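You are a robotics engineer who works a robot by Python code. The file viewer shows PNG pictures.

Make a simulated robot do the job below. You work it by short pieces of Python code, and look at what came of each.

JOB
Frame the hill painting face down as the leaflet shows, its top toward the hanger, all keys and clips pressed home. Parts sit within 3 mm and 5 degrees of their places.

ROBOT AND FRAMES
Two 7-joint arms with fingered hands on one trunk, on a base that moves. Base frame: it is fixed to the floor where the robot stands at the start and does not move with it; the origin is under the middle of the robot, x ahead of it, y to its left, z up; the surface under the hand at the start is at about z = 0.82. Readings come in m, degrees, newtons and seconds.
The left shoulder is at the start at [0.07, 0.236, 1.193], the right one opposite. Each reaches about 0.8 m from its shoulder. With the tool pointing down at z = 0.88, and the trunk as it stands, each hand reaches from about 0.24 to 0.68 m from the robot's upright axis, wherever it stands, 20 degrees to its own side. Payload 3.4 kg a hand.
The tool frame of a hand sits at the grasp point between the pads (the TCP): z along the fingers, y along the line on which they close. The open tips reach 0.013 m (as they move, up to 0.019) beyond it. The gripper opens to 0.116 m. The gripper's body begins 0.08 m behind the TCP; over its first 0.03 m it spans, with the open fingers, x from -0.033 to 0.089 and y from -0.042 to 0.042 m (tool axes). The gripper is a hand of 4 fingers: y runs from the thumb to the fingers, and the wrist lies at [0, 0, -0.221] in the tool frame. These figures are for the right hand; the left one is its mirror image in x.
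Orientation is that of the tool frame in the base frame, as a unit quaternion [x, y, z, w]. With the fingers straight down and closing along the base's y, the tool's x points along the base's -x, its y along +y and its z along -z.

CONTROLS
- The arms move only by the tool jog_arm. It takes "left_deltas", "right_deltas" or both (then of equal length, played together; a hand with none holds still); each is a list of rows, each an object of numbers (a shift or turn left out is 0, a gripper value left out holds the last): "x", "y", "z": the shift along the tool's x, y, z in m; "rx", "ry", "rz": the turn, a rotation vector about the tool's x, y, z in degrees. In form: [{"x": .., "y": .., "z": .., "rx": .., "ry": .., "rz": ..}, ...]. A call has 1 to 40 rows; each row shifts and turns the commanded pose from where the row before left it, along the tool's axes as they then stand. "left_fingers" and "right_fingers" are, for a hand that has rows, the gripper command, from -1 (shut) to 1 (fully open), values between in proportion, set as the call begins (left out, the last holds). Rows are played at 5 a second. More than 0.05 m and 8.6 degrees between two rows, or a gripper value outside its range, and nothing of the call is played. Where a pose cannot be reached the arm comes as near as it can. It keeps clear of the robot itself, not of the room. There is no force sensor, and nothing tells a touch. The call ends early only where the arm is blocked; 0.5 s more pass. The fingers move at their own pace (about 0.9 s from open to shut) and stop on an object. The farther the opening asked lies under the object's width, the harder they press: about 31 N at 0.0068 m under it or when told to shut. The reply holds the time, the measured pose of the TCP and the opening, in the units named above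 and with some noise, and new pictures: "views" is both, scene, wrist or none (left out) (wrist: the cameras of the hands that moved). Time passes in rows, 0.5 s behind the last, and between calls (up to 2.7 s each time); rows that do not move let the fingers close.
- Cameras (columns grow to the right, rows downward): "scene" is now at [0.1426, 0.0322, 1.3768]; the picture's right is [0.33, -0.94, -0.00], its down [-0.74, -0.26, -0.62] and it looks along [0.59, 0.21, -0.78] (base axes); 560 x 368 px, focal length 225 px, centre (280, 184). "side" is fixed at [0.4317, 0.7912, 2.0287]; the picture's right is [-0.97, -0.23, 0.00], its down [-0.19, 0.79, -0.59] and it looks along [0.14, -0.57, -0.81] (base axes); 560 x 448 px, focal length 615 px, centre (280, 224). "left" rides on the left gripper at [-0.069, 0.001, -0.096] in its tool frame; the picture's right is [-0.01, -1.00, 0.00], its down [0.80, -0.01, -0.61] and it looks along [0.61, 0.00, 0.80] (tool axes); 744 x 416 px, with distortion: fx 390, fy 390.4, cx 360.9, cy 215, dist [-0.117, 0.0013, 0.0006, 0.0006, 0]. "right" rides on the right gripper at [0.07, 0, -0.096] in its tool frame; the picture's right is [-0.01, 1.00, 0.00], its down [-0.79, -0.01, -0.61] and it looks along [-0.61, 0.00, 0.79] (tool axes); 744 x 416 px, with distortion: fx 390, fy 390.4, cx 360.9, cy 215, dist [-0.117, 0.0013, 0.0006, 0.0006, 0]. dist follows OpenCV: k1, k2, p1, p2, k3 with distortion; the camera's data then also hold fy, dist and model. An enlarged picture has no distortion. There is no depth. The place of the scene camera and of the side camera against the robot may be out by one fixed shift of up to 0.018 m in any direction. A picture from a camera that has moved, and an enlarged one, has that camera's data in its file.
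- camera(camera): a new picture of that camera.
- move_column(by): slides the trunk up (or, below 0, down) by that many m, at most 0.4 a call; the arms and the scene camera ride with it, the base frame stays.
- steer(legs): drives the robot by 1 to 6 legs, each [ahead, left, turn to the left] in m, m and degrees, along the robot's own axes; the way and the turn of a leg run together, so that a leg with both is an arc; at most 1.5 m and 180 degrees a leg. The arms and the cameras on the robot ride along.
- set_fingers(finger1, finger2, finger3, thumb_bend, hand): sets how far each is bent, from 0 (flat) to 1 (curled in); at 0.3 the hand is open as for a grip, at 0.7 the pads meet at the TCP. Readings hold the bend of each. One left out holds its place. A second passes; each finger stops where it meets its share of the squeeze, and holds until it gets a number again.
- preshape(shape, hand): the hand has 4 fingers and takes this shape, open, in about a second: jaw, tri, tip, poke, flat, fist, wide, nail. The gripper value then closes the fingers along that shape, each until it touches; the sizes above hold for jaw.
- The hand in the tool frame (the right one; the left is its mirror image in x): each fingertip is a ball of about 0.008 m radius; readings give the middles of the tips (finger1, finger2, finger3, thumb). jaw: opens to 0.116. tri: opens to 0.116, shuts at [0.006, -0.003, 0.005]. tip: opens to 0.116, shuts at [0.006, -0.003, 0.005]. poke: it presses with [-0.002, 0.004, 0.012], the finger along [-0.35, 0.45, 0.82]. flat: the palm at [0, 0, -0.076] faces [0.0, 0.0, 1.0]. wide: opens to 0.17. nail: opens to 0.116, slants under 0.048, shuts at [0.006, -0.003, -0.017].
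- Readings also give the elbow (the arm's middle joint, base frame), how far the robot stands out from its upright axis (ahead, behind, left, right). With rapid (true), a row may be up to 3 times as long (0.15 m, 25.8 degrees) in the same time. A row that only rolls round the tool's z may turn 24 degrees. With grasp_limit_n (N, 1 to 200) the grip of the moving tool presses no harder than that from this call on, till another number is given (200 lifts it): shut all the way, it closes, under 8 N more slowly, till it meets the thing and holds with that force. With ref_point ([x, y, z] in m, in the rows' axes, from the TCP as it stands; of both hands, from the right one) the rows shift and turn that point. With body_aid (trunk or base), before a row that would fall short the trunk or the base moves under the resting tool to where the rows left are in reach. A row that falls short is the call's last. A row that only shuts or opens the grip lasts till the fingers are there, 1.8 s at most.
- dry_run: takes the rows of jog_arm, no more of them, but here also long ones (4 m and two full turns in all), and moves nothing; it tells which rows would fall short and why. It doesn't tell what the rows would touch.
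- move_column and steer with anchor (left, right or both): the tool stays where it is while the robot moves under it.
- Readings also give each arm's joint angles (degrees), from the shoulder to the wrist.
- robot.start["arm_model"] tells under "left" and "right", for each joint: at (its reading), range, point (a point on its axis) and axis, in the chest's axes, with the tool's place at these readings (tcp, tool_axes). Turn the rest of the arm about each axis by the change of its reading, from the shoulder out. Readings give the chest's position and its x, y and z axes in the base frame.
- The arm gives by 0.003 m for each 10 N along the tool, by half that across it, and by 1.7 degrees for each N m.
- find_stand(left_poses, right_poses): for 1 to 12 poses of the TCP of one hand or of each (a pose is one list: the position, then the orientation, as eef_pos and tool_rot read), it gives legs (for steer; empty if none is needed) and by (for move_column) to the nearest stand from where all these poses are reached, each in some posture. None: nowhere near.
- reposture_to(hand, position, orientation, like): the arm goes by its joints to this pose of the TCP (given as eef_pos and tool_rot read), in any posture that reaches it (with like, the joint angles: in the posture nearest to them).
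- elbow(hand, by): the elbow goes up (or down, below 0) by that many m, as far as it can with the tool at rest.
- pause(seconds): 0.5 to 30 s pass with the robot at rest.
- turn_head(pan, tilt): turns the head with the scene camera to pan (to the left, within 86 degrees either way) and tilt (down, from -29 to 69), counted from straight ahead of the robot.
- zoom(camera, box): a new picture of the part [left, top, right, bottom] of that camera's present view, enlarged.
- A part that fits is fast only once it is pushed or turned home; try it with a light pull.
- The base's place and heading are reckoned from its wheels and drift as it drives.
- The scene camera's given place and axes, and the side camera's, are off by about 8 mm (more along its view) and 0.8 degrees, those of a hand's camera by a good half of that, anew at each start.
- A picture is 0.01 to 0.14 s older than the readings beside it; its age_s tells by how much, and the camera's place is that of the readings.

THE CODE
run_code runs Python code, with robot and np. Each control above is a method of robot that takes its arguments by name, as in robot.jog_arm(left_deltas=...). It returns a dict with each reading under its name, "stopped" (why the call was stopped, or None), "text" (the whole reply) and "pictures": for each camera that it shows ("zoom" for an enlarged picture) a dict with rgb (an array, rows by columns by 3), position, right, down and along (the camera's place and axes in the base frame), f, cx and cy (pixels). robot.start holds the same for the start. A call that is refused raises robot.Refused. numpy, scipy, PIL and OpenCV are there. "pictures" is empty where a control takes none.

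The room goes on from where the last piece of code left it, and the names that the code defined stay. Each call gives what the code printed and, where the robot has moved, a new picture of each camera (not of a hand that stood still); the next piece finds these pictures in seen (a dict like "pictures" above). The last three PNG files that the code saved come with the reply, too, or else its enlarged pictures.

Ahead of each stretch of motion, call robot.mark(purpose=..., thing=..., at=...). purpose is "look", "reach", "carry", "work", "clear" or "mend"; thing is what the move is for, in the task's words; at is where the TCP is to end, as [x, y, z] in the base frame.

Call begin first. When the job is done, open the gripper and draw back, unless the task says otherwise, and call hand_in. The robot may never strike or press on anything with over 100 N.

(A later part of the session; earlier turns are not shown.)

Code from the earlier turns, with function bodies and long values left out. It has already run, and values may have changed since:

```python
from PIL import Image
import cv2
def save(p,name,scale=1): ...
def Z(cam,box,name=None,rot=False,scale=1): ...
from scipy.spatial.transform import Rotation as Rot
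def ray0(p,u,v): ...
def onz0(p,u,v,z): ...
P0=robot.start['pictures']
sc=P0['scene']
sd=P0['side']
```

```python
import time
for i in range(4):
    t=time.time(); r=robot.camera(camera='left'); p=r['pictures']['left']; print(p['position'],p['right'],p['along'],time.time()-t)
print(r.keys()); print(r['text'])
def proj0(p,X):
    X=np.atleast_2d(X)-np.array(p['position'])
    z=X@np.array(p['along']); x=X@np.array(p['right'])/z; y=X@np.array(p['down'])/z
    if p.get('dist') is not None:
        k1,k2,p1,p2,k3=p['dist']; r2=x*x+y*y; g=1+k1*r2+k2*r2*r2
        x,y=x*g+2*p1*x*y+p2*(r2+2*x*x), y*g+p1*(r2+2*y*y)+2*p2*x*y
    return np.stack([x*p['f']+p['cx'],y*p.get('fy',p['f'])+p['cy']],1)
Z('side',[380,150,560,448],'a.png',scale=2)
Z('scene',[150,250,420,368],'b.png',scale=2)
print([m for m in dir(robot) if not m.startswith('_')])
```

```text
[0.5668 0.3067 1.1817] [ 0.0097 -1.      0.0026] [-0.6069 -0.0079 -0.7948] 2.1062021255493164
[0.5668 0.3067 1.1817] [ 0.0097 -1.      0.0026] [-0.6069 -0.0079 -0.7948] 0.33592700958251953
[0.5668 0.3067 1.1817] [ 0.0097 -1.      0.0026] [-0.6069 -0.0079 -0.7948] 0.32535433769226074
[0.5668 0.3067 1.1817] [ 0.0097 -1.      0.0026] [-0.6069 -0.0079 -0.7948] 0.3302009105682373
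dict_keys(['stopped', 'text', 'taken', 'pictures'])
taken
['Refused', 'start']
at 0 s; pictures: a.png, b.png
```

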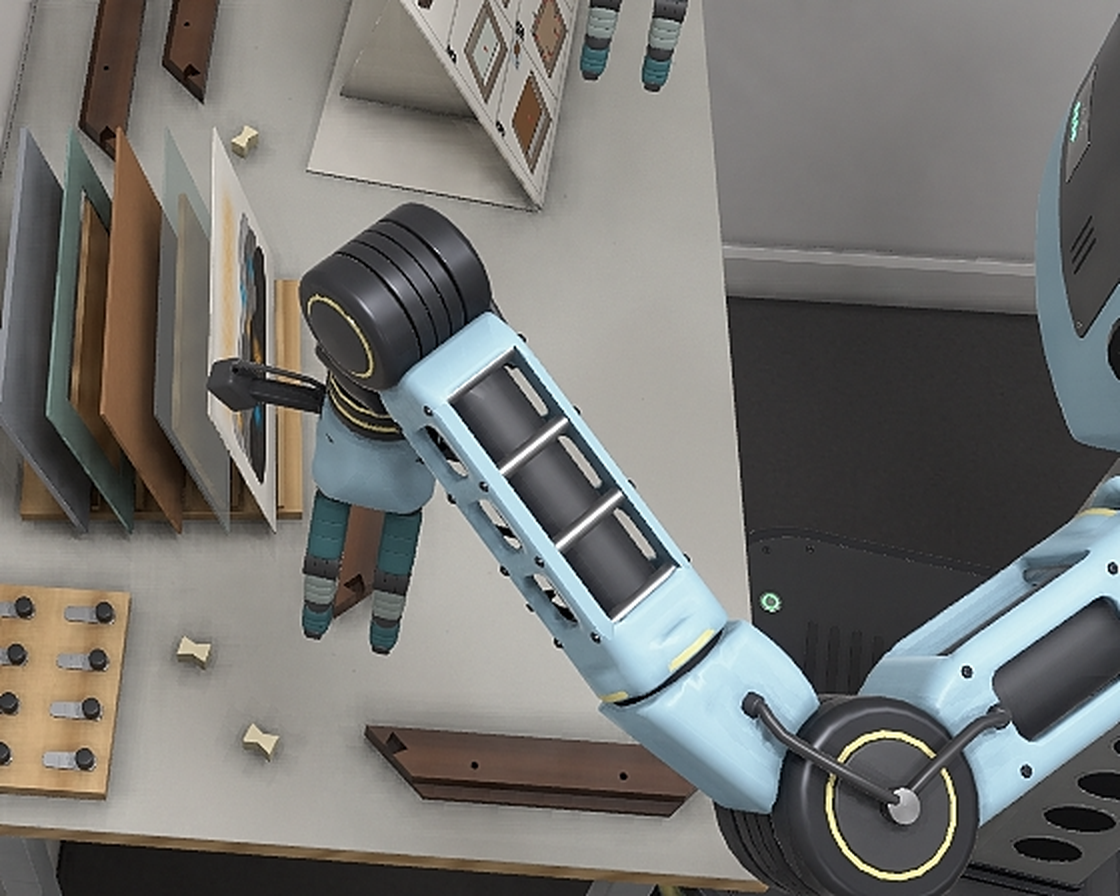

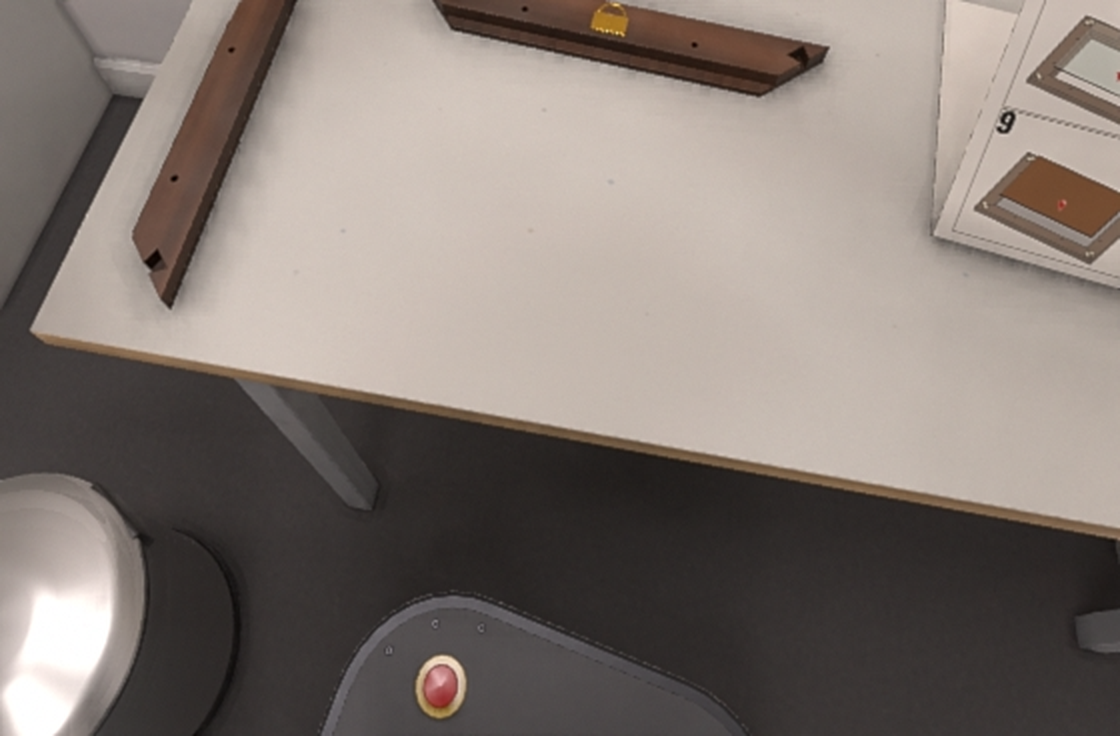

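```python
import os,pickle
from scipy.optimize import least_squares
from scipy import ndimage as ndi
from PIL import ImageDraw
CORR={k:np.zeros(6) for k in ['scene','side','left','right']}   # rot(3, rad, cam frame), trans(3, cam frame)
def campose(p,c=None):
    if c is None: c=CORR[p['cam']]
    Rm=np.stack([p['right'],p['down'],p['along']],1)
    U,_,Vt=np.linalg.svd(Rm); Rm=U@Vt
    return np.array(p['position'])+Rm@c[3:], Rm@Rot.from_rotvec(c[:3]).as_matrix()
def fixp(p,c=None):
    o,Rm=campose(p,c); q=dict(p); q['position']=o; q['right'],q['down'],q['along']=Rm.T; return q
def proj(p,X,c=None): return proj0(fixp(p,c),X)
def onz(p,u,v,z): return onz0(fixp(p),u,v,z)
def ray(p,u,v): return ray0(fixp(p),u,v)
def cam(c):
    p=robot.camera(camera=c)['pictures'][c]; p['cam']=c; return p
for k in P0: P0[k]['cam']=k
def zoomat(full,X=None,uv=None,k=6):
    c=full['cam']; H,W=full['rgb'].shape[:2]
    u,v=proj(full,X)[0] if uv is None else uv
    w,h=W/k,H/k
    l=min(max(u-w/2,0),W-w); t=min(max(v-h/2,0),H-h)
    p=robot.zoom(camera=c,box=[int(round(l)),int(round(t)),int(round(l+w)),int(round(t+h))])['pictures']['zoom']; p['cam']=c
    return p
def blob(p,uv,rad,search=None,dark=True):
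    g=p['rgb'].astype(float).mean(2)
    if not dark: g=255-g
    search=search or 4*rad
    s=ndi.gaussian_filter(g,rad*0.6)-ndi.gaussian_filter(g,rad*1.5)
    yy,xx=np.mgrid[:g.shape[0],:g.shape[1]]
    m=(xx-uv[0])**2+(yy-uv[1])**2<search**2
    if not m.any(): return None
    i=np.argmin(np.where(m,s,1e9)); v,u=np.unravel_index(i,g.shape)
    for _ in range(3):
        d=np.hypot(xx-u,yy-v)
        bg=np.median(g[(d>rad*1.4)&(d<rad*1.9)]); lo=np.median(g[d<rad*0.45])
        w=np.clip(((bg-g)/(bg-lo+1e-6)-0.25)/0.5,0,1)*(d<rad*1.5)
        u,v=(w*xx).sum()/w.sum(),(w*yy).sum()/w.sum()
    return np.array([u,v]),np.sqrt(w.sum()/np.pi),bg-lo
def crop(p,uv,half=60,scale=2,marks=()):
    im=Image.fromarray(p['rgb']); l,t=int(round(uv[0]-half)),int(round(uv[1]-half))
    im=im.crop((l,t,l+2*half,t+2*half)).resize((int(2*half*scale),)*2,Image.LANCZOS); d=ImageDraw.Draw(im)
    for m in marks:
        x,y=(m[0]-l+.5)*scale-.5,(m[1]-t+.5)*scale-.5; d.line([x-5,y,x+5,y],fill=(0,255,0)); d.line([x,y-5,x,y+5],fill=(0,255,0))
    return im
def montage(ims,name,cols=5):
    w=max(i.width for i in ims); h=max(i.height for i in ims); rows=(len(ims)+cols-1)//cols
    M=Image.new('RGB',(w*min(cols,len(ims)),h*rows))
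    for i,im in enumerate(ims): M.paste(im,((i%cols)*w,(i//cols)*h))
    M.save(name)
def light(p): return {k:v for k,v in p.items() if k!='rgb'}
guess={('scene','T1'):(276.5,192),('scene','T2'):(317.5,200.5),('scene','A1'):(211,205),('scene','A2'):(197,231),
('left','T1'):(528,20),('left','T2'):(657,23),('left','A1'):(318,122),('left','A2'):(338,204),
('right','T1'):(537,109),('right','T2'):(437,116),
('side','A1'):(345,412),('side','A2'):(395,416)}
OBS=[];ims=[]
for (c,n),uv in guess.items():
    full=P0[c]; z=zoomat(full,uv=uv); X=onz(full,*uv,0.835); q=proj(z,X)[0]
    dist=np.linalg.norm(X-full['position']); rad=0.002*z['f']/dist
    b=blob(z,q,rad,search=max(4*rad,25)); print(c,n,q,b,rad,onz(z,*b[0],0.835), b[1]/z['f']*dist)
    ims.append(crop(z,b[0],45,2,[b[0]])); OBS.append((light(z),n,b[0],0))
montage(ims,'a.png',6)
```

```text
scene T1 [280.0302 183.9738] (array([279.7404, 188.0861]), np.float64(4.391467075114347), np.float64(62.33333333333333)) 3.9558416307498248 [0.5165 0.1745 0.835 ] 0.002220244127559753
scene T2 [279.9667 183.9373] (array([279.3867, 189.0496]), np.float64(4.656106918676488), np.float64(61.16666666666668)) 4.067519060305673 [0.5265 0.0516 0.835 ] 0.002289408777018286
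scene A1 [280.0387 184.0187] (array([303.9085, 187.0096]), np.float64(4.079590572840653), np.float64(9.333333333333329)) 3.9390987587205206 [0.4155 0.3251 0.835 ] 0.002071331958260303
scene A2 [280.0596 183.9084] (array([293.7015, 183.2537]), np.float64(4.6180899315102435), np.float64(1.3333333333333428)) 4.135906855829977 [0.3312 0.3243 0.835 ] 0.002233169214147355
left T1 [358.5785 143.3305] (array([361.0283, 144.0011]), np.float64(14.304127835120559), np.float64(48.833333333333336)) 9.895411951239657 [0.5103 0.1637 0.835 ] 0.0028910626269235003
left T2 [320.1819 191.8478] (array([317.3828, 198.5766]), np.float64(9.04729821801055), np.float64(48.66666666666667)) 6.383595324477763 [0.5188 0.0408 0.835 ] 0.0028345462887720578
left A1 [375.6966 212.9317] (array([380.1998, 219.2768]), np.float64(14.749065288696594), np.float64(87.0)) 11.723425144601238 [0.4121 0.3445 0.835 ] 0.0025161699941400988
left A2 [373.9503 208.9524] (array([373.3649, 212.3369]), np.float64(12.118692588985414), np.float64(85.33333333333333)) 10.78376736258193 [0.3162 0.3286 0.835 ] 0.002247580494185265
right T1 [355.8309 217.2902] (array([357.1231, 220.6784]), np.float64(10.937793355247587), np.float64(73.33333333333334)) 7.994447455388985 [0.5133 0.1649 0.835 ] 0.0027363475502924267
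right T2 [365.1117 213.8719] (array([367.9228, 216.8324]), np.float64(11.578299958926426), np.float64(71.0)) 9.112576007456271 [0.524  0.0446 0.835 ] 0.0025411694672181832
side A1 [280.0538 233.5572] (array([297.8025, 230.7858]), np.float64(6.106198598653272), np.float64(14.666666666666668)) 5.776171736882915 [0.3991 0.3577 0.835 ] 0.0021142718315187957
side A2 [280.0414 257.3882] (array([281.1787, 282.1027]), np.float64(5.789009021347529), np.float64(26.500000000000007)) 5.7269540633426255 [0.3068 0.3528 0.835 ] 0.0020216711911143514
at 0 s; pictures: a.png
```

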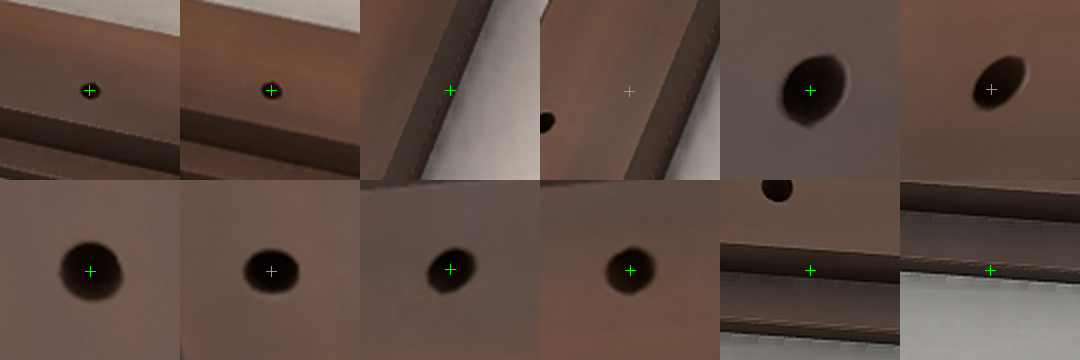

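```python
def hole(p,uv,rad,search):
    g=p['rgb'].astype(float).mean(2); s=ndi.gaussian_filter(g,rad*0.35)
    ring=np.stack([ndi.shift(s,(1.7*rad*np.sin(a),1.7*rad*np.cos(a)),order=1,mode='nearest') for a in np.arange(12)*np.pi/6])
    sc_=(ring.min(0)-s)/(s+15)
    yy,xx=np.mgrid[:g.shape[0],:g.shape[1]]
    m=(xx-uv[0])**2+(yy-uv[1])**2<search**2
    if not m.any(): return None
    v,u=np.unravel_index(np.argmax(np.where(m,sc_,-1e9)),g.shape); q=sc_[v,u]
    for _ in range(4):
        d=np.hypot(xx-u,yy-v)
        bg=np.median(g[(d>rad*1.35)&(d<rad*1.8)]); lo=np.median(g[d<rad*0.45])
        w=np.clip(((bg-g)/(bg-lo+1e-6)-0.3)/0.35,0,1)*(d<rad*1.5)
        u,v=(w*xx).sum()/w.sum(),(w*yy).sum()/w.sum()
    return np.array([u,v]),np.sqrt(w.sum()/np.pi),q
def findhole(full,X,search=0.015,k=6):
    z=zoomat(full,X,k=k); q=proj(z,X)[0]; o,Rm=campose(z); dep=(X-o)@Rm[:,2]; rad=0.0024*z['f']/dep
    b=hole(z,q,rad,search*z['f']/dep)
    return z,b
LM={'T1':[0.513,0.167,0.835],'T2':[0.523,0.045,0.835],'A1':[0.412,0.3445,0.835],'A2':[0.316,0.3286,0.835]}
OBS=[];ims=[]
for (c,n) in guess:
    z,b=findhole(P0[c],np.array(LM[n]),0.02); print(c,n,b,onz(z,*b[0],0.835))
    ims.append(crop(z,b[0],30,2,[b[0]])); OBS.append((light(z),n,b[0],0))
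montage(ims,'a.png',12)
ZL1=zoomat(P0['left'],uv=(316,68)); save(ZL1,'b.png',1.5)
ZR1=zoomat(P0['right'],uv=(385,115)); save(ZR1,'c.png',1.5)
```

```text
scene T1 (array([267.653 , 172.9817]), np.float64(4.510911258888325), np.float64(1.9851919974413132)) [0.5166 0.1745 0.835 ]
scene T2 (array([267.4699, 174.378 ]), np.float64(4.587701543783504), np.float64(1.7104532176336156)) [0.5264 0.0516 0.835 ]
scene A1 (array([263.4455, 172.1319]), np.float64(4.665169536422707), np.float64(2.469223318448023)) [0.4157 0.3555 0.835 ]
scene A2 (array([264.6814, 171.9873]), np.float64(5.492502228735465), np.float64(3.2039003174594662)) [0.3183 0.3384 0.835 ]
left T1 (array([378.3488, 142.1454]), np.float64(16.2804303772752), np.float64(2.8666488487280657)) [0.5104 0.1636 0.835 ]
left T2 (array([338.9168, 191.5787]), np.float64(12.384900456557345), np.float64(2.1370228235415705)) [0.5195 0.0403 0.835 ]
left A1 (array([374.6985, 213.3283]), np.float64(14.857553210800363), np.float64(3.2955833117215882)) [0.412  0.3445 0.835 ]
left A2 (array([372.8874, 209.2416]), np.float64(12.279542973797279), np.float64(3.2851110309909792)) [0.3162 0.3287 0.835 ]
right T1 (array([345.9603, 218.9063]), np.float64(11.359458551471745), np.float64(3.074476620892129)) [0.5133 0.165  0.835 ]
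right T2 (array([362.3398, 220.3597]), np.float64(11.824177488026258), np.float64(2.5564638140363436)) [0.5241 0.0447 0.835 ]
side A1 (array([296.1048, 230.0526]), np.float64(7.667324827341504), np.float64(2.8075306164400615)) [0.4069 0.3451 0.835 ]
side A2 (array([296.4717, 230.684 ]), np.float64(7.780344863159954), np.float64(3.0898859870725315)) [0.3107 0.3293 0.835 ]
at 0 s; pictures: a.png, b.png, c.png
```

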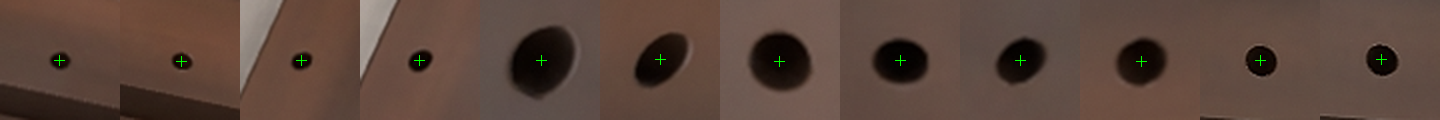

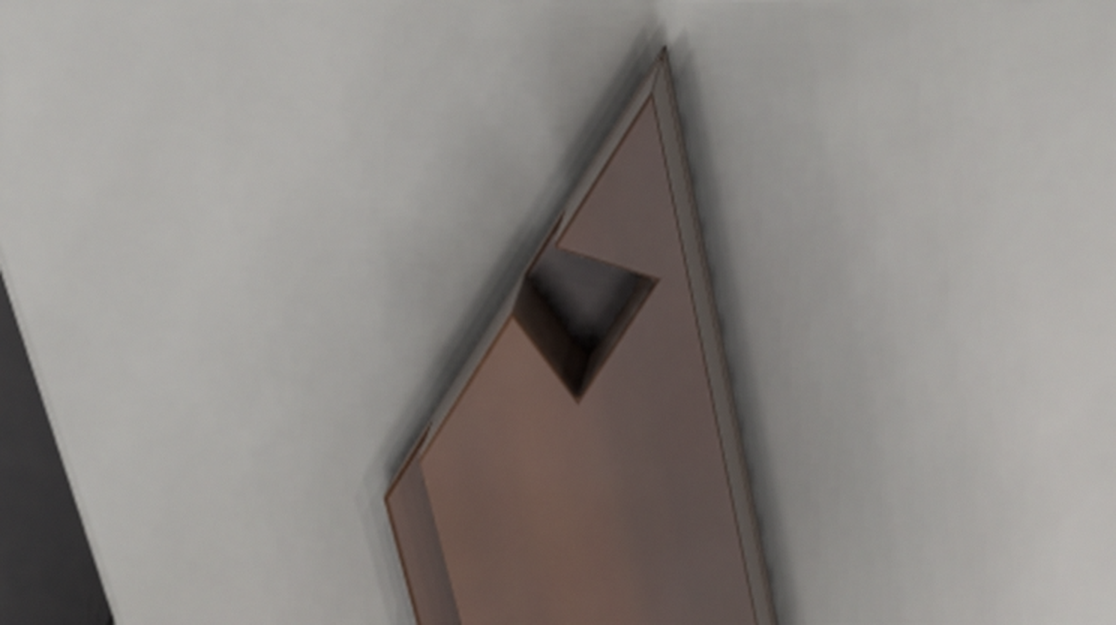

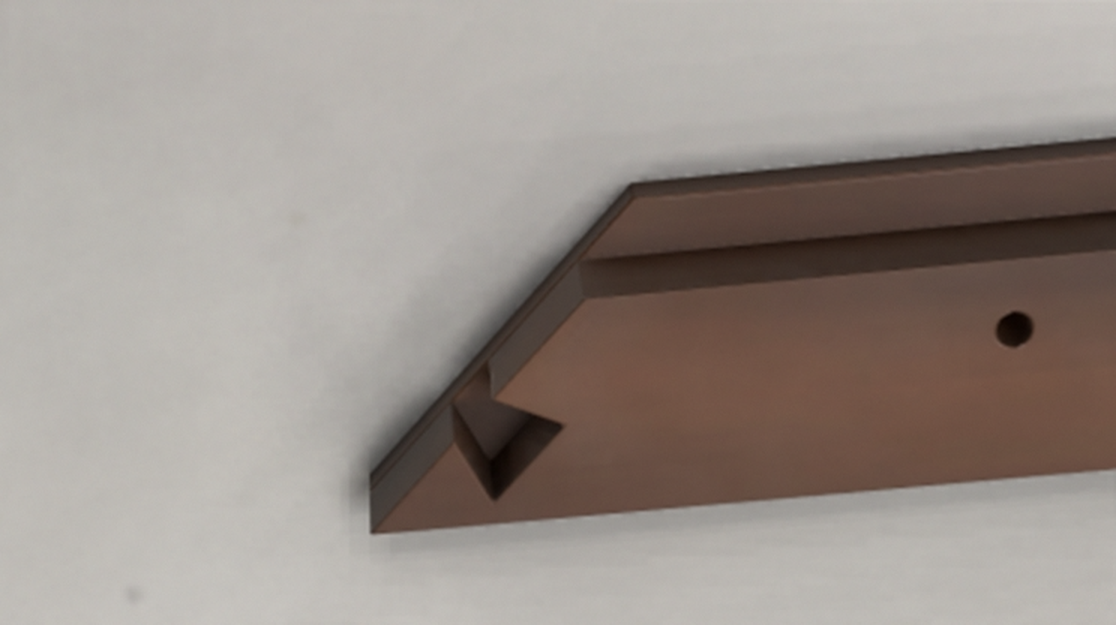

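```python
def px(u,v,s): return ((u+.5)/s-.5,(v+.5)/s-.5)
def height(p,top,bot,ztop=0.835):
    T=onz(p,*top,ztop); f=lambda z: proj(p,[T[0],T[1],z[0]])[0]-np.array(bot)
    return ztop-least_squares(f,[0.82]).x[0]
for Zp,pts,bt,led in [(ZL1,[(652,93),(557,246),(658,280),(578,403),(513,317),(420,463)],(665,47),(386,498)),(ZR1,[(372,533),(455,440),(495,500),(563,425),(494,398),(585,297)],(371,474),(636,198))]:
    Q=np.array([onz(Zp,*px(*q,1.5),0.835) for q in pts]); m=Q[5]-Q[0]; l=np.linalg.norm(m); m/=l; n=np.array([-m[1],m[0],0])
    print(np.c_[(Q-Q[0])@m,(Q-Q[0])@n]*1000, l/2**.5, 'H',height(Zp,px(*pts[0],1.5),px(*bt,1.5)), (onz(Zp,*px(*led,1.5),0.823)-Q[0])@m/2**.5)
print('ledge depth',height(ZR1,px(585,297,1.5),px(580,261,1.5)),'slot depth',height(ZR1,px(495,500,1.5),px(492,457,1.5)))
for c,a,b in [('scene',(250,181),(349,203))]:
    pass
ZS=Z('scene',[240,160,360,230]); ZS['cam']='scene'
a=onz(ZS,*px(94,239,2),0.835); b=onz(ZS,*px(1027,433,2),0.835); print(a,b,np.linalg.norm(a-b))
ZD=Z('side',[195,100,315,220]); ZD['cam']='side'
for n,q in dict(B1=(362,285),B2=(320,543),C1=(554,233),C2=(520,433),Btip=(451,110),Ctip=(638,97),Ctip2=(560,597)).items(): print(n,onz(ZD,*px(*q,2),0.835))
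```

```text
[[ 0.      0.    ]
 [18.2138  0.0783]
 [14.9274 10.3868]
 [30.5676 10.3765]
 [27.0073  0.1234]
 [45.9876  0.    ]] 0.03251815677334936 H 0.019853729894513283 0.03960917354969941
[[  0.       0.    ]
 [ 18.3148   0.1011]
 [ 14.9619 -10.1807]
 [ 29.564  -10.0658]
 [ 26.5036  -0.0168]
 [ 45.4222  -0.    ]] 0.03211836525278005 H 0.019193696135778926 0.04041516388280967
ledge depth 0.012649033217120409 slot depth 0.014020271756711278
[0.5314 0.2675 0.835 ] [ 0.5558 -0.038   0.835 ] 0.3063991213897916
B1 [ 0.8365 -0.2972  0.835 ]
B2 [ 0.8161 -0.1771  0.835 ]
C1 [ 0.7765 -0.3383  0.835 ]
C2 [ 0.7629 -0.2419  0.835 ]
Btip [ 0.8298 -0.3904  0.835 ]
Ctip [ 0.7644 -0.4132  0.835 ]
Ctip2 [ 0.7301 -0.1731  0.835 ]
at 0 s; pictures: 052_zoom.png, 053_zoom.png
```

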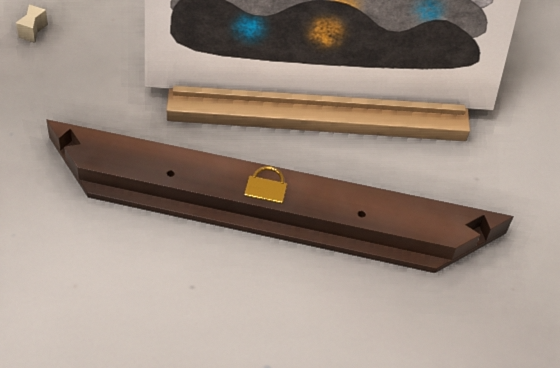

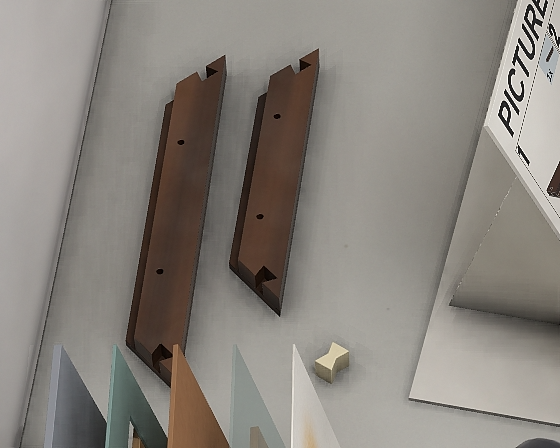

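```python
lib=r'''
import numpy as np, cv2
from scipy.spatial.transform import Rotation as Rot
def Rz(a): c,s=np.cos(a),np.sin(a); return np.array([[c,-s,0],[s,c,0],[0,0,1.]])
def fan(poly):
    # ear clipping of a planar polygon given by 3D points -> index triples
    P=np.array(poly,float); n=np.zeros(3)
    for i in range(len(P)): n+=np.cross(P[i],P[(i+1)%len(P)])
    idx=list(range(len(P))); T=[]; guard=0
    while len(idx)>3 and guard<200:
        guard+=1
        for k in range(len(idx)):
            a,b,c=idx[k-1],idx[k],idx[(k+1)%len(idx)]
            if np.cross(P[b]-P[a],P[c]-P[b])@n<=0: continue
            if any(all(np.cross(P[y]-P[x],P[j]-P[x])@n>0 for x,y in((a,b),(b,c),(c,a))) for j in idx if j not in(a,b,c)): continue
            T.append((a,b,c)); idx.pop(k); break
    T.append(tuple(idx[:3])); return T
def prism_tris(poly2,z0,z1):
    lo=np.c_[poly2,np.full(len(poly2),z0)]; hi=np.c_[poly2,np.full(len(poly2),z1)]; T=[]
    for t in fan(hi): T+= [hi[list(t)],lo[list(t)]]
    n=len(lo)
    for i in range(n):
        j=(i+1)%n; T+=[np.array([lo[i],lo[j],hi[j]]),np.array([lo[i],hi[j],hi[i]])]
    return np.array(T)
def rail_poly(g,L):
    m=np.array([-1,1])/2**.5; n=np.array([-1,-1])/2**.5; t=np.array([L/2,0]); s,a,b,c=g['s'],g['a'],g['b'],g['c']
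    half=np.array([t,t+m*(s-a),t+m*(s-b)+n*c,t+m*(s+b)+n*c,t+m*(s+a),[L/2-g['W'],g['W']]])
    return np.r_[half,half[::-1]*[-1,1]]
def rail_edges(g,L):
    P=rail_poly(g,L); H=g['H']; hl=g['hl']; W=g['W']; Wl=g['Wl']; E=[]
    for i in range(12): E.append([[*P[i],H],[*P[(i+1)%12],H]])
    B=np.array([[L/2,0],[L/2-Wl,Wl],[-L/2+Wl,Wl],[-L/2,0]])
    for i in range(4): E.append([[*B[i],0],[*B[(i+1)%4],0]])
    E+= [[[*B[1],hl],[*B[2],hl]],[[*P[5],hl],[*P[6],hl]],[[*P[5],hl],[*B[1],hl]],[[*P[6],hl],[*B[2],hl]]]
    E+= [[[*P[0],0],[*P[0],H]],[[*P[11],0],[*P[11],H]]]
    return np.array(E,float)
def rail_tris(g,L):
    Wl=g['Wl']; B=np.array([[L/2,0],[L/2-Wl,Wl],[-L/2+Wl,Wl],[-L/2,0]])
    return np.r_[prism_tris(rail_poly(g,L),g['hl'],g['H']),prism_tris(B,0,g['hl'])]
def key_poly(g):
    a,b,c=g['ka'],g['kb'],g['kc']
    return np.array([[c,-b],[c,b],[0,a],[-c,b],[-c,-b],[0,-a]])
def prism_edges(P,z0,z1,vert=True,bottom=True):
    n=len(P); E=[[[*P[i],z1],[*P[(i+1)%n],z1]] for i in range(n)]
    if bottom: E+=[[[*P[i],z0],[*P[(i+1)%n],z0]] for i in range(n)]
    if vert: E+=[[[*P[i],z0],[*P[i],z1]] for i in range(n)]
    return np.array(E,float)
def visible(o,X,T,eps=0.0006):
    if len(T)==0: return np.ones(len(X),bool)
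    D=X-o; Ld=np.linalg.norm(D,axis=1); D=D/Ld[:,None]; ok=np.ones(len(X),bool)
    for t in T:
        e1,e2=t[1]-t[0],t[2]-t[0]; h=np.cross(D,e2); a=h@e1; a=np.where(abs(a)<1e-14,1e-14,a); s=o-t[0]
        u=(h@s)/a; q=np.cross(s,e1); v=(D@q)/a; tt=(e2@q)/a
        ok&=~((u>1e-6)&(v>1e-6)&(u+v<1-1e-6)&(tt>0)&(tt<Ld-eps))
    return ok
def search_edges(img,uv,nrm,R,thr=2.0,sig=None):
    # img float32 HxWx3 ; returns offset along the normal and strength
    ks=np.arange(-R-2,R+2.01,0.5); tg=np.c_[-nrm[:,1],nrm[:,0]]; acc=0
    for j in(-2,-1,0,1,2):
        pts=uv[:,None,:]+ks[None,:,None]*nrm[:,None,:]+j*tg[:,None,:]
        acc=acc+cv2.remap(img,pts[...,0].astype(np.float32),pts[...,1].astype(np.float32),cv2.INTER_LINEAR,borderMode=cv2.BORDER_REPLICATE)/5
    G=np.linalg.norm(acc[:,2:]-acc[:,:-2],axis=2)/3**.5; kk=ks[1:-1]
    pk=np.zeros_like(G,bool); pk[:,1:-1]=(G[:,1:-1]>=G[:,:-2])&(G[:,1:-1]>G[:,2:]); pk&=abs(kk)[None]<=R
    S=np.where(pk,G**0.6*np.exp(-0.5*(kk/(sig or R*0.6))**2)[None],0); i=np.clip(S.argmax(1),1,len(kk)-2); r=np.arange(len(uv))
    a,b,c=G[r,i-1],G[r,i],G[r,i+1]; off=kk[i]+0.5*np.clip(0.5*(a-c)/(a-2*b+c-1e-9),-1,1)
    return off,np.where((S[r,i]>0)&(b>thr),b,0)
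'''
open('lib1.py','w').write(lib); exec(lib)
def tiny(): Image.new('RGB',(8,8)).save('t.png')
class Fit:
    """params: name->(value, prior sigma or None=fixed). objs: name->(edges(g), tris(g)). views: list of (pic,[objs]). pts: (pic,fn(g),uv,sigma)"""
    def __init__(s,g,free,objs,views,pts=(),extra=None,prior=None):
        s.g=dict(g); s.free=dict(free); s.objs=objs; s.views=views; s.pts=list(pts); s.extra=extra; s.g0=dict(g); s.g0.update(prior or {})
    def pic(s,p,g):
        c=np.array([g.get(f"{p['cam']}{i}",CORR[p['cam']][i]) for i in range(6)]); q=fixp(p,c)
        k=p.get('pid')
        if k is not None and f'n{k}_0' in g:
            d=np.array([g[f'n{k}_{i}'] for i in range(6)]); Rn=Rot.from_rotvec(d[:3]).as_matrix(); c0=p.get('tcp',q['position'])
            q['position']=c0+Rn@(q['position']-c0)+d[3:]
            for a in('right','down','along'): q[a]=Rn@q[a]
        return q
    def match(s,R,step=6,thr=2.0):
        s.M=[]; E={n:o[0](s.g) for n,o in s.objs.items()}; T={n:o[1](s.g) for n,o in s.objs.items()}
        for p,names in s.views:
            q=s.pic(p,s.g); H,W=p['rgb'].shape[:2]
            if 'f32' not in p: p['f32']=cv2.GaussianBlur(p['rgb'].astype(np.float32),(0,0),0.7)
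            TT=np.concatenate([T[n] for n in names+p.get('occ',[])])
            for n in names:
                e=E[n]; a=proj0(q,e[:,0]); b=proj0(q,e[:,1]); ln=np.linalg.norm(a-b,axis=1); I=[];t=[]
                front=((e-q['position'])@q['along']).min(1)>0.02
                for i in range(len(e)):
                    if not front[i] or ln[i]<5: continue
                    k=int(min(max(ln[i]/step,1),25+ln[i]/40)); m=min(3/ln[i],0.45); I+=[i]*k; t+=list(m+(1-2*m)*(np.arange(k)+.5)/k)
                if not I: continue
                I=np.array(I); t=np.array(t); X=e[I,0]*(1-t[:,None])+e[I,1]*t[:,None]; uv=proj0(q,X)
                ok=(uv[:,0]>R+3)&(uv[:,0]<W-R-4)&(uv[:,1]>R+3)&(uv[:,1]<H-R-4)
                if p.get('mask') is not None: ok[ok]&=~p['mask'][uv[ok,1].astype(int),uv[ok,0].astype(int)]
                I,t,X,uv=I[ok],t[ok],X[ok],uv[ok]
                if len(I)==0: continue
                ok=visible(q['position'],X,TT); I,t,X,uv=I[ok],t[ok],X[ok],uv[ok]
                if len(I)==0: continue
                d=proj0(q,X+1e-3*(e[I,1]-e[I,0]))-uv; d/=np.linalg.norm(d,axis=1)[:,None]; nr=np.c_[-d[:,1],d[:,0]]
                off,st=search_edges(p['f32'],uv,nr,R,thr); ok=st>0
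                if ok.any(): s.M.append((p,n,I[ok],t[ok],(uv+off[:,None]*nr)[ok],nr[ok],np.minimum(st[ok]/8,1)**.5))
    def res(s,x,split=False):
        g=dict(s.g); g.update(zip(s.free,x)); E={n:s.objs[n][0](g) for n in {m[1] for m in s.M}}; r=[]; cache={}
        for p,n,I,t,uv,nr,w in s.M:
            if id(p) not in cache: cache[id(p)]=s.pic(p,g)
            e=E[n]; X=e[I,0]*(1-t[:,None])+e[I,1]*t[:,None]; d=((proj0(cache[id(p)],X)-uv)*nr).sum(1)
            if split: r.append((p['cam'],n,len(d),round(float(np.median(abs(d))),2))); continue
            c=s.c; r.append(np.sign(d)*c*np.sqrt(np.log1p((d/c)**2))*w/2.0)
        for p,fn,uv,sg in s.pts:
            d=proj0(s.pic(p,g),fn(g))[0]-uv
            r.append((p['cam'],d.round(2)) if split else d/sg)
        if split: return r
        r.append(np.array([(g[k]-s.g0[k])/s.free[k] for k in s.free]))
        if s.extra: r.append(np.array(s.extra(g)))
        return np.concatenate(r)
    def run(s,Rs=(12,8,5,3),thr=2.0,step=6):
        for R in Rs:
            if R: s.match(R,step,thr)
            else: s.M=[]
            s.c=max(R/4,0.7); sc=np.array([min(v,0.01) for v in s.free.values()])
            o=least_squares(s.res,np.array([s.g[k] for k in s.free]),x_scale=sc,max_nfev=12,diff_step=None); s.g.update(zip(s.free,map(float,o.x)))
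        s.sd=dict(zip(s.free,np.sqrt(np.diag(np.linalg.pinv(o.jac.T@o.jac))))); s.x=o.x
        return s.g
    def draw(s,p,names,scale=1.5,col=(0,255,0)):
        q=s.pic(p,s.g); im=Image.fromarray(p['rgb']); im=im.resize((int(im.width*scale),int(im.height*scale)),Image.LANCZOS); d=ImageDraw.Draw(im)
        TT=np.concatenate([s.objs[n][1](s.g) for n in names])
        for n in names:
            for e in s.objs[n][0](s.g):
                if ((e-q['position'])@q['along']).min()<0.02: continue
                k=int(min(np.linalg.norm(np.diff(proj0(q,e),axis=0))*scale/4+2,600)); t=np.linspace(0,1,k)[:,None]; X=e[0]*(1-t)+e[1]*t
                for u,v in proj0(q,X[visible(q['position'],X,TT)]): d.point([round((u+.5)*scale-.5),round((v+.5)*scale-.5)],fill=col)
        return im
def pose(g,n): return Rz(g[n+'t']),np.array([g[n+'x'],g[n+'y'],g['zt']+g.get(n+'z',0)])
def tf(A,Rt): return A@Rt[0].T+Rt[1]
RL={'T':'LL','B':'LL','A':'LS','C':'LS'}
def railobj(n): return (lambda g: tf(rail_edges(g,g[RL[n]]),pose(g,n)), lambda g: tf(rail_tris(g,g[RL[n]]),pose(g,n)))
def holefn(n,sg): return lambda g: tf(np.array([sg*g['d'+RL[n]]/2,g['e'],g['H']]),pose(g,n))
def keyobj(n): return (lambda g: tf(prism_edges(key_poly(g),0,g['kH']),pose(g,n)), lambda g: tf(prism_tris(key_poly(g),0,g['kH']),pose(g,n)))
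G=dict(zt=0.817,LL=0.304,LS=0.244,W=0.032,Wl=0.040,H=0.019,hl=0.006,s=0.0226,a=0.0042,b=0.0075,c=0.0103,dLL=0.1216,dLS=0.0976,e=0.022,ka=0.0035,kb=0.0068,kc=0.0097,kH=0.014)
def setrail(g,n,hm,hp):  # holes at -u and +u
    d=np.array(hp)[:2]-np.array(hm)[:2]; t=np.arctan2(d[1],d[0]); c=(np.array(hp)[:2]+np.array(hm)[:2])/2-g['e']*np.array([-np.sin(t),np.cos(t)])
    g[n+'x'],g[n+'y'],g[n+'t']=c[0],c[1],t
setrail(G,'T',[0.5241,0.0447],[0.5133,0.165]); setrail(G,'A',[0.3162,0.3287],[0.412,0.3445]); setrail(G,'B',[0.8161,-0.1771],[0.8365,-0.2972]); setrail(G,'C',[0.7629,-0.2419],[0.7765,-0.3383])
HF={'T1':holefn('T',1),'T2':holefn('T',-1),'A1':holefn('A',1),'A2':holefn('A',-1),'B1':holefn('B',1),'B2':holefn('B',-1),'C1':holefn('C',1),'C2':holefn('C',-1)}
for c,n,X in [('side','B1',[0.8365,-0.2972,.835]),('side','B2',[0.8161,-0.1771,.835]),('side','C1',[0.7765,-0.3383,.835]),('side','C2',[0.7629,-0.2419,.835]),('scene','B2',[0.828,-0.168,.835]),('right','B2',[0.82,-0.172,.835])]:
    z,b=findhole(P0[c],np.array(X),0.02); print(c,n,b,onz(z,*b[0],0.835)); OBS.append((light(z),n,b[0],0))
for k in CORR:
    for i in range(6): G[f'{k}{i}']=0.
CAMFREE={f'{k}{i}':(np.radians(0.5 if k in('scene','side') else 0.28) if i<3 else (0.01 if k in('scene','side') else 0.003)) for k in CORR for i in range(6)}
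free=dict(CAMFREE); free.update({n+a:0.05 for n in 'TABC' for a in 'xyt'}); free.update(zt=0.005,dLL=0.003,dLS=0.003)
PTS=[(p,HF[n],uv,0.5) for p,n,uv,_ in OBS]
F=Fit(G,free,{n:railobj(n) for n in 'TABC'},[],PTS); g=F.run([0]); print({k:round(g[k],4) for k in free}); print(F.res(F.x,True)); tiny()
```

```text
side B1 (array([279.1889, 224.435 ]), np.float64(4.856836211981087), np.float64(1.4940087757227132)) [ 0.8367 -0.2973  0.835 ]
side B2 (array([281.5979, 224.9631]), np.float64(5.22284817521771), np.float64(1.6907906499890364)) [ 0.8162 -0.1771  0.835 ]
side C1 (array([281.0195, 224.6146]), np.float64(4.762331910409537), np.float64(1.6324131890048152)) [ 0.7764 -0.3385  0.835 ]
side C2 (array([280.604 , 223.9031]), np.float64(5.07437558708913), np.float64(1.5545415365843216)) [ 0.7628 -0.2418  0.835 ]
scene B2 (array([280.9362, 178.2702]), np.float64(3.317474336408079), np.float64(1.2103309516686767)) [ 0.8336 -0.1685  0.835 ]
right B2 (array([383.3013, 224.9915]), np.float64(6.987536185731846), np.float64(1.3322291203586638)) [ 0.8284 -0.171   0.835 ]
{'scene0': -0.0068, 'scene1': 0.0028, 'scene2': 0.0001, 'scene3': 0.0027, 'scene4': 0.0005, 'scene5': 0.0047, 'side0': -0.0007, 'side1': -0.0046, 'side2': -0.0046, 'side3': -0.001, 'side4': 0.0005, 'side5': 0.0045, 'left0': -0.0061, 'left1': -0.0028, 'left2': -0.0097, 'left3': -0.0, 'left4': -0.0026, 'left5': 0.0003, 'right0': 0.0028, 'right1': 0.0012, 'right2': 0.0079, 'right3': 0.0002, 'right4': -0.0004, 'right5': -0.0033, 'Tx': 0.5385, 'Ty': 0.1089, 'Tt': 1.6519, 'Ax': 0.3683, 'Ay': 0.3164, 'At': 0.169, 'Bx': 0.8119, 'By': -0.2343, 'Bt': -1.3954, 'Cx': 0.7556, 'Cy': -0.2866, 'Ct': -1.425, 'zt': 0.8173, 'dLL': 0.1214, 'dLS': 0.097}
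[('scene', array([0.14, 0.19])), ('scene', array([-0.02, -0.11])), ('scene', array([-0.16,  0.17])), ('scene', array([ 0.04, -0.22])), ('left', array([0.03, 0.04])), ('left', array([-0.1, -0.1])), ('left', array([ 0.03, -0.15])), ('left', array([0.01, 0.2 ])), ('right', array([0.09, 0.12])), ('right', array([-0.08, -0.1 ])), ('side', array([0.05, 0.02])), ('side', array([-0.04, -0.03])), ('side', array([ 0.01, -0.11])), ('side', array([-0.01,  0.1 ])), ('side', array([-0.01,  0.13])), ('side', array([ 0.01, -0.12])), ('scene', array([ 0.  , -0.02])), ('right', array([-0.01, -0.01]))]
at 0 s; pictures: t.png
```

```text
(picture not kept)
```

```python
def setcorr(g):
    for k in CORR: CORR[k]=np.array([g[f'{k}{i}'] for i in range(6)])
G=dict(g); setcorr(G)
def tealmask(p,dil=15):
    im=p['rgb'].astype(int); m=(im[...,1]-im[...,0]>12)&(im[...,2]-im[...,0]>12)
    m=ndi.binary_opening(m,iterations=2); return ndi.binary_dilation(m,iterations=dil)
def railpt(g,n,u,w=0.016,z=None): return tf(np.array([u,w,g['H'] if z is None else z]),pose(g,n))
V0=[]
for c,n,u in [('left','A',0.1),('left','A',-0.1),('left','A',0),('right','T',-0.125),('right','T',0.13),('right','T',0),('scene','T',0.1),('scene','T',-0.1),('scene','A',0.08),('scene','A',-0.08),('side','A',0.06),('side','B',0.07),('side','B',-0.04),('side','C',0),('right','B',-0.11)]:
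    z=zoomat(P0[c],railpt(G,n,u)); z['mask']=tealmask(z); V0.append((z,[n]))
free.update({k:0.002 for k in 'LL LS W Wl H hl s a b c e'.split()})
F=Fit(G,free,{n:railobj(n) for n in 'TABC'},V0,PTS); g=F.run([14,10,6,4,3])
print({k:round(g[k],4) for k in free}); print(F.res(F.x,True)[:15])
montage([F.draw(*V0[i],scale=1) for i in (0,1,3,4,6,12)],'a.png',2)
```

```text
{'scene0': -0.0034, 'scene1': 0.0041, 'scene2': -0.0005, 'scene3': 0.0023, 'scene4': 0.0026, 'scene5': 0.0039, 'side0': -0.0008, 'side1': -0.0047, 'side2': -0.0063, 'side3': -0.0018, 'side4': -0.0008, 'side5': 0.0009, 'left0': -0.0103, 'left1': -0.0008, 'left2': -0.0095, 'left3': -0.0004, 'left4': -0.0041, 'left5': -0.0002, 'right0': 0.0002, 'right1': 0.0006, 'right2': 0.0078, 'right3': -0.0002, 'right4': -0.0012, 'right5': -0.0045, 'Tx': 0.539, 'Ty': 0.1086, 'Tt': 1.6523, 'Ax': 0.3682, 'Ay': 0.3156, 'At': 0.1707, 'Bx': 0.8137, 'By': -0.2358, 'Bt': -1.3942, 'Cx': 0.7573, 'Cy': -0.2884, 'Ct': -1.4231, 'zt': 0.8167, 'dLL': 0.1216, 'dLS': 0.0973, 'LL': 0.3034, 'LS': 0.2426, 'W': 0.0324, 'Wl': 0.0405, 'H': 0.0196, 'hl': 0.006, 's': 0.0227, 'a': 0.0042, 'b': 0.0077, 'c': 0.0103, 'e': 0.0223}
[('left', 'A', 162, 0.76), ('left', 'A', 118, 0.26), ('left', 'A', 84, 0.26), ('right', 'T', 185, 0.27), ('right', 'T', 117, 0.27), ('right', 'T', 170, 0.25), ('scene', 'T', 164, 0.29), ('scene', 'T', 158, 0.18), ('scene', 'A', 107, 0.28), ('scene', 'A', 107, 0.15), ('side', 'A', 201, 0.22), ('side', 'B', 128, 0.07), ('side', 'B', 164, 0.09), ('side', 'C', 200, 0.07), ('right', 'B', 97, 0.22)]
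at 0 s; pictures: a.png
```

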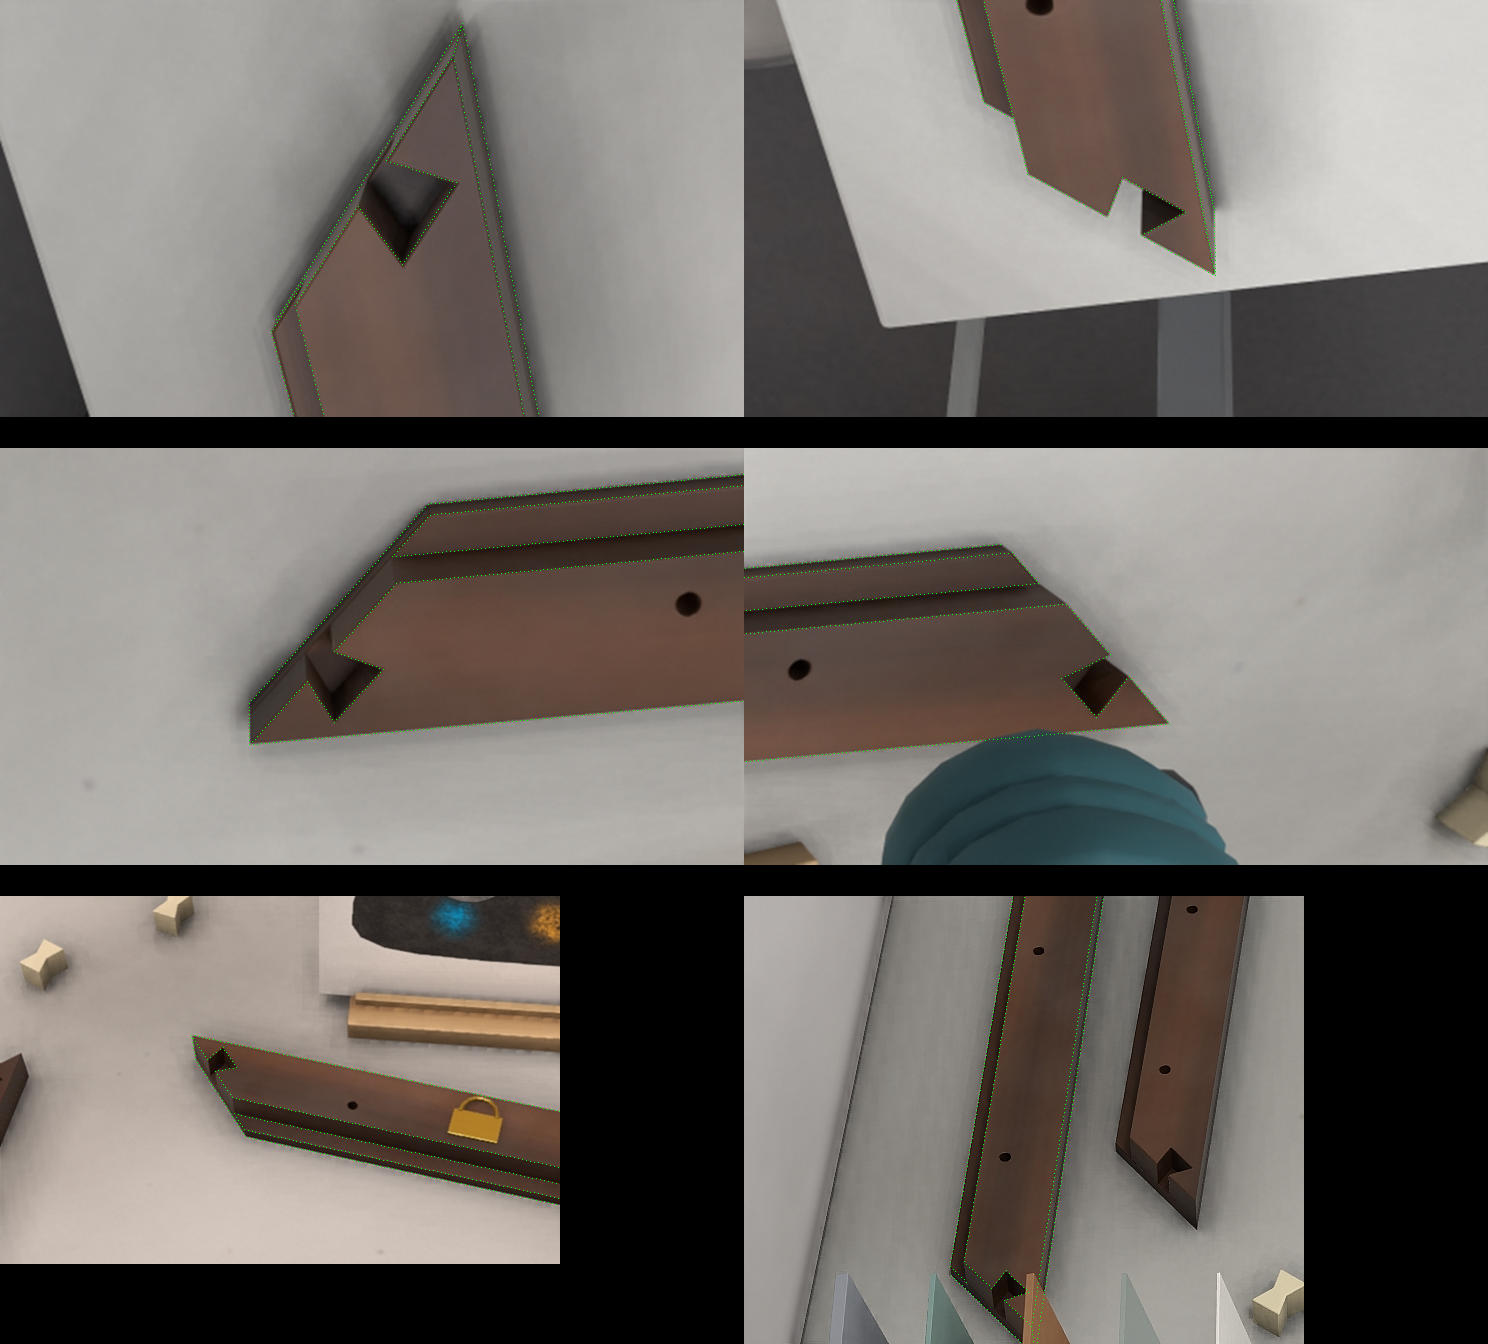

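```python
G=dict(g); setcorr(G)
def keyinit(n,X,cams):
    vs=[]
    for c in cams:
        z=zoomat(P0[c],np.array(X)); vs.append(z)
    return vs
KV={}
KV['K1']=keyinit('K1',[0.552,0.358,0.831],['side','scene']); KV['K2']=keyinit('K2',[0.611,0.31,0.831],['side','scene'])
KV['K3']=keyinit('K3',[0.782,-0.033,0.831],['right','scene']); KV['K4']=keyinit('K4',[0.688,-0.135,0.831],['side','right','scene'])
def keyseg(p,X,ztop,half=0.03):
    # top-down resample round X
    n=120; s=np.linspace(-half,half,n); xx,yy=np.meshgrid(X[0]+s,X[1]+s,indexing='ij'); uv=proj(p,np.c_[xx.ravel(),yy.ravel(),np.full(n*n,ztop)]).astype(np.float32)
    return cv2.remap(p['rgb'],uv[:,0].reshape(n,n),uv[:,1].reshape(n,n),cv2.INTER_LINEAR),xx,yy
def keyguess(p,X,ztop):
    im,xx,yy=keyseg(p,X,ztop); f=im.astype(float); sc_=f[...,0]+f[...,1]-f[...,2]*1.2
    m=sc_>(np.median(sc_)+np.percentile(sc_,98.5))/2+3; lab,k=ndi.label(ndi.binary_opening(m,iterations=1)); i=np.argmax(ndi.sum(m,lab,range(1,k+1)))+1; m=lab==i
    P=np.c_[xx[m],yy[m]]; c=P.mean(0); w,v=np.linalg.eigh(np.cov(P.T)); return c,np.arctan2(v[1,1],v[0,1])
for n,X in dict(K1=[0.552,0.358],K2=[0.611,0.31],K3=[0.782,-0.033],K4=[0.688,-0.135]).items():
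    for p in KV[n]: print(n,p['cam'],keyguess(p,X,0.831))
    c,t=keyguess(KV[n][0],X,0.831); G[n+'x'],G[n+'y'],G[n+'t']=c[0],c[1],t
OBJ={n:railobj(n) for n in 'TABC'}; OBJ.update({n:keyobj(n) for n in KV})
VK=[(p,[n]) for n in KV for p in KV[n]]
fk={n+a:0.1 for n in KV for a in 'xyt'}; fk.update(ka=0.001,kb=0.001,kc=0.001,kH=0.004)
FK=Fit(G,fk,OBJ,VK); g=FK.run([8,6,4,3],step=3); print({k:round(g[k],4) for k in fk}); print(FK.res(FK.x,True))
ims=[]
for p,n in VK:
    u,v=proj(p,[g[n[0]+'x'],g[n[0]+'y'],0.825])[0]*2; ims.append(FK.draw(p,n,2).crop((int(u)-110,int(v)-110,int(u)+110,int(v)+110)))
montage(ims,'a.png',5)
```

```text
K1 side (array([0.5535, 0.3602]), np.float64(2.908632396172207))
K1 scene (array([0.5545, 0.3615]), np.float64(2.9110166469920444))
K2 side (array([0.6135, 0.3103]), np.float64(3.0687426890480016))
K2 scene (array([0.6146, 0.3114]), np.float64(3.0695679812480723))
K3 right (array([ 0.7896, -0.0325]), np.float64(-3.132515346837814))
K3 scene (array([ 0.7897, -0.0329]), np.float64(3.1356964924246653))
K4 side (array([ 0.6934, -0.1332]), np.float64(1.1786958111401886))
K4 right (array([ 0.6939, -0.1323]), np.float64(1.188678080886513))
K4 scene (array([ 0.6944, -0.1325]), np.float64(1.1743159584696186))
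{'K1x': 0.5535, 'K1y': 0.3606, 'K1t': 2.9137, 'K2x': 0.6134, 'K2y': 0.3107, 'K2t': 3.0775, 'K3x': 0.7881, 'K3y': -0.0325, 'K3t': -3.1401, 'K4x': 0.6929, 'K4y': -0.1321, 'K4t': 1.1918, 'ka': 0.0035, 'kb': 0.0069, 'kc': 0.01, 'kH': 0.0157}
[('side', 'K1', 117, 0.13), ('scene', 'K1', 74, 0.23), ('side', 'K2', 117, 0.23), ('scene', 'K2', 70, 0.35), ('right', 'K3', 136, 0.2), ('scene', 'K3', 64, 0.19), ('side', 'K4', 97, 0.42), ('right', 'K4', 165, 0.36), ('scene', 'K4', 84, 0.18)]
at 0 s; pictures: a.png
```

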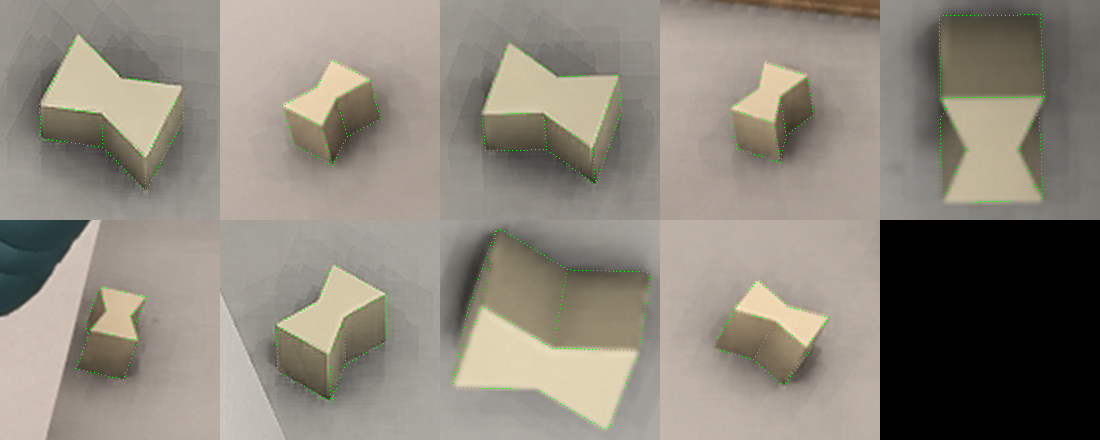

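```python
G=dict(g)
def tri(obs):
    A=np.zeros((3,3)); b=np.zeros(3)
    for p,uv in obs:
        o,d=ray(p,*uv); M=np.eye(3)-np.outer(d,d); A+=M; b+=M@o
    X=np.linalg.solve(A,b); return X,[np.round(proj(p,X)[0]-uv,1) for p,uv in obs]
def ZZ(c,box,name=None,scale=1):
    p=Z(c,box,name,scale=scale); p['cam']=c; return p
SR=ZZ('side',[170,180,300,340]); SC=ZZ('scene',[255,88,385,190],'a.png',2); RR=ZZ('right',[370,140,570,385],'b.png',1.6)
```

```text
at 0 s; pictures: a.png, b.png
```

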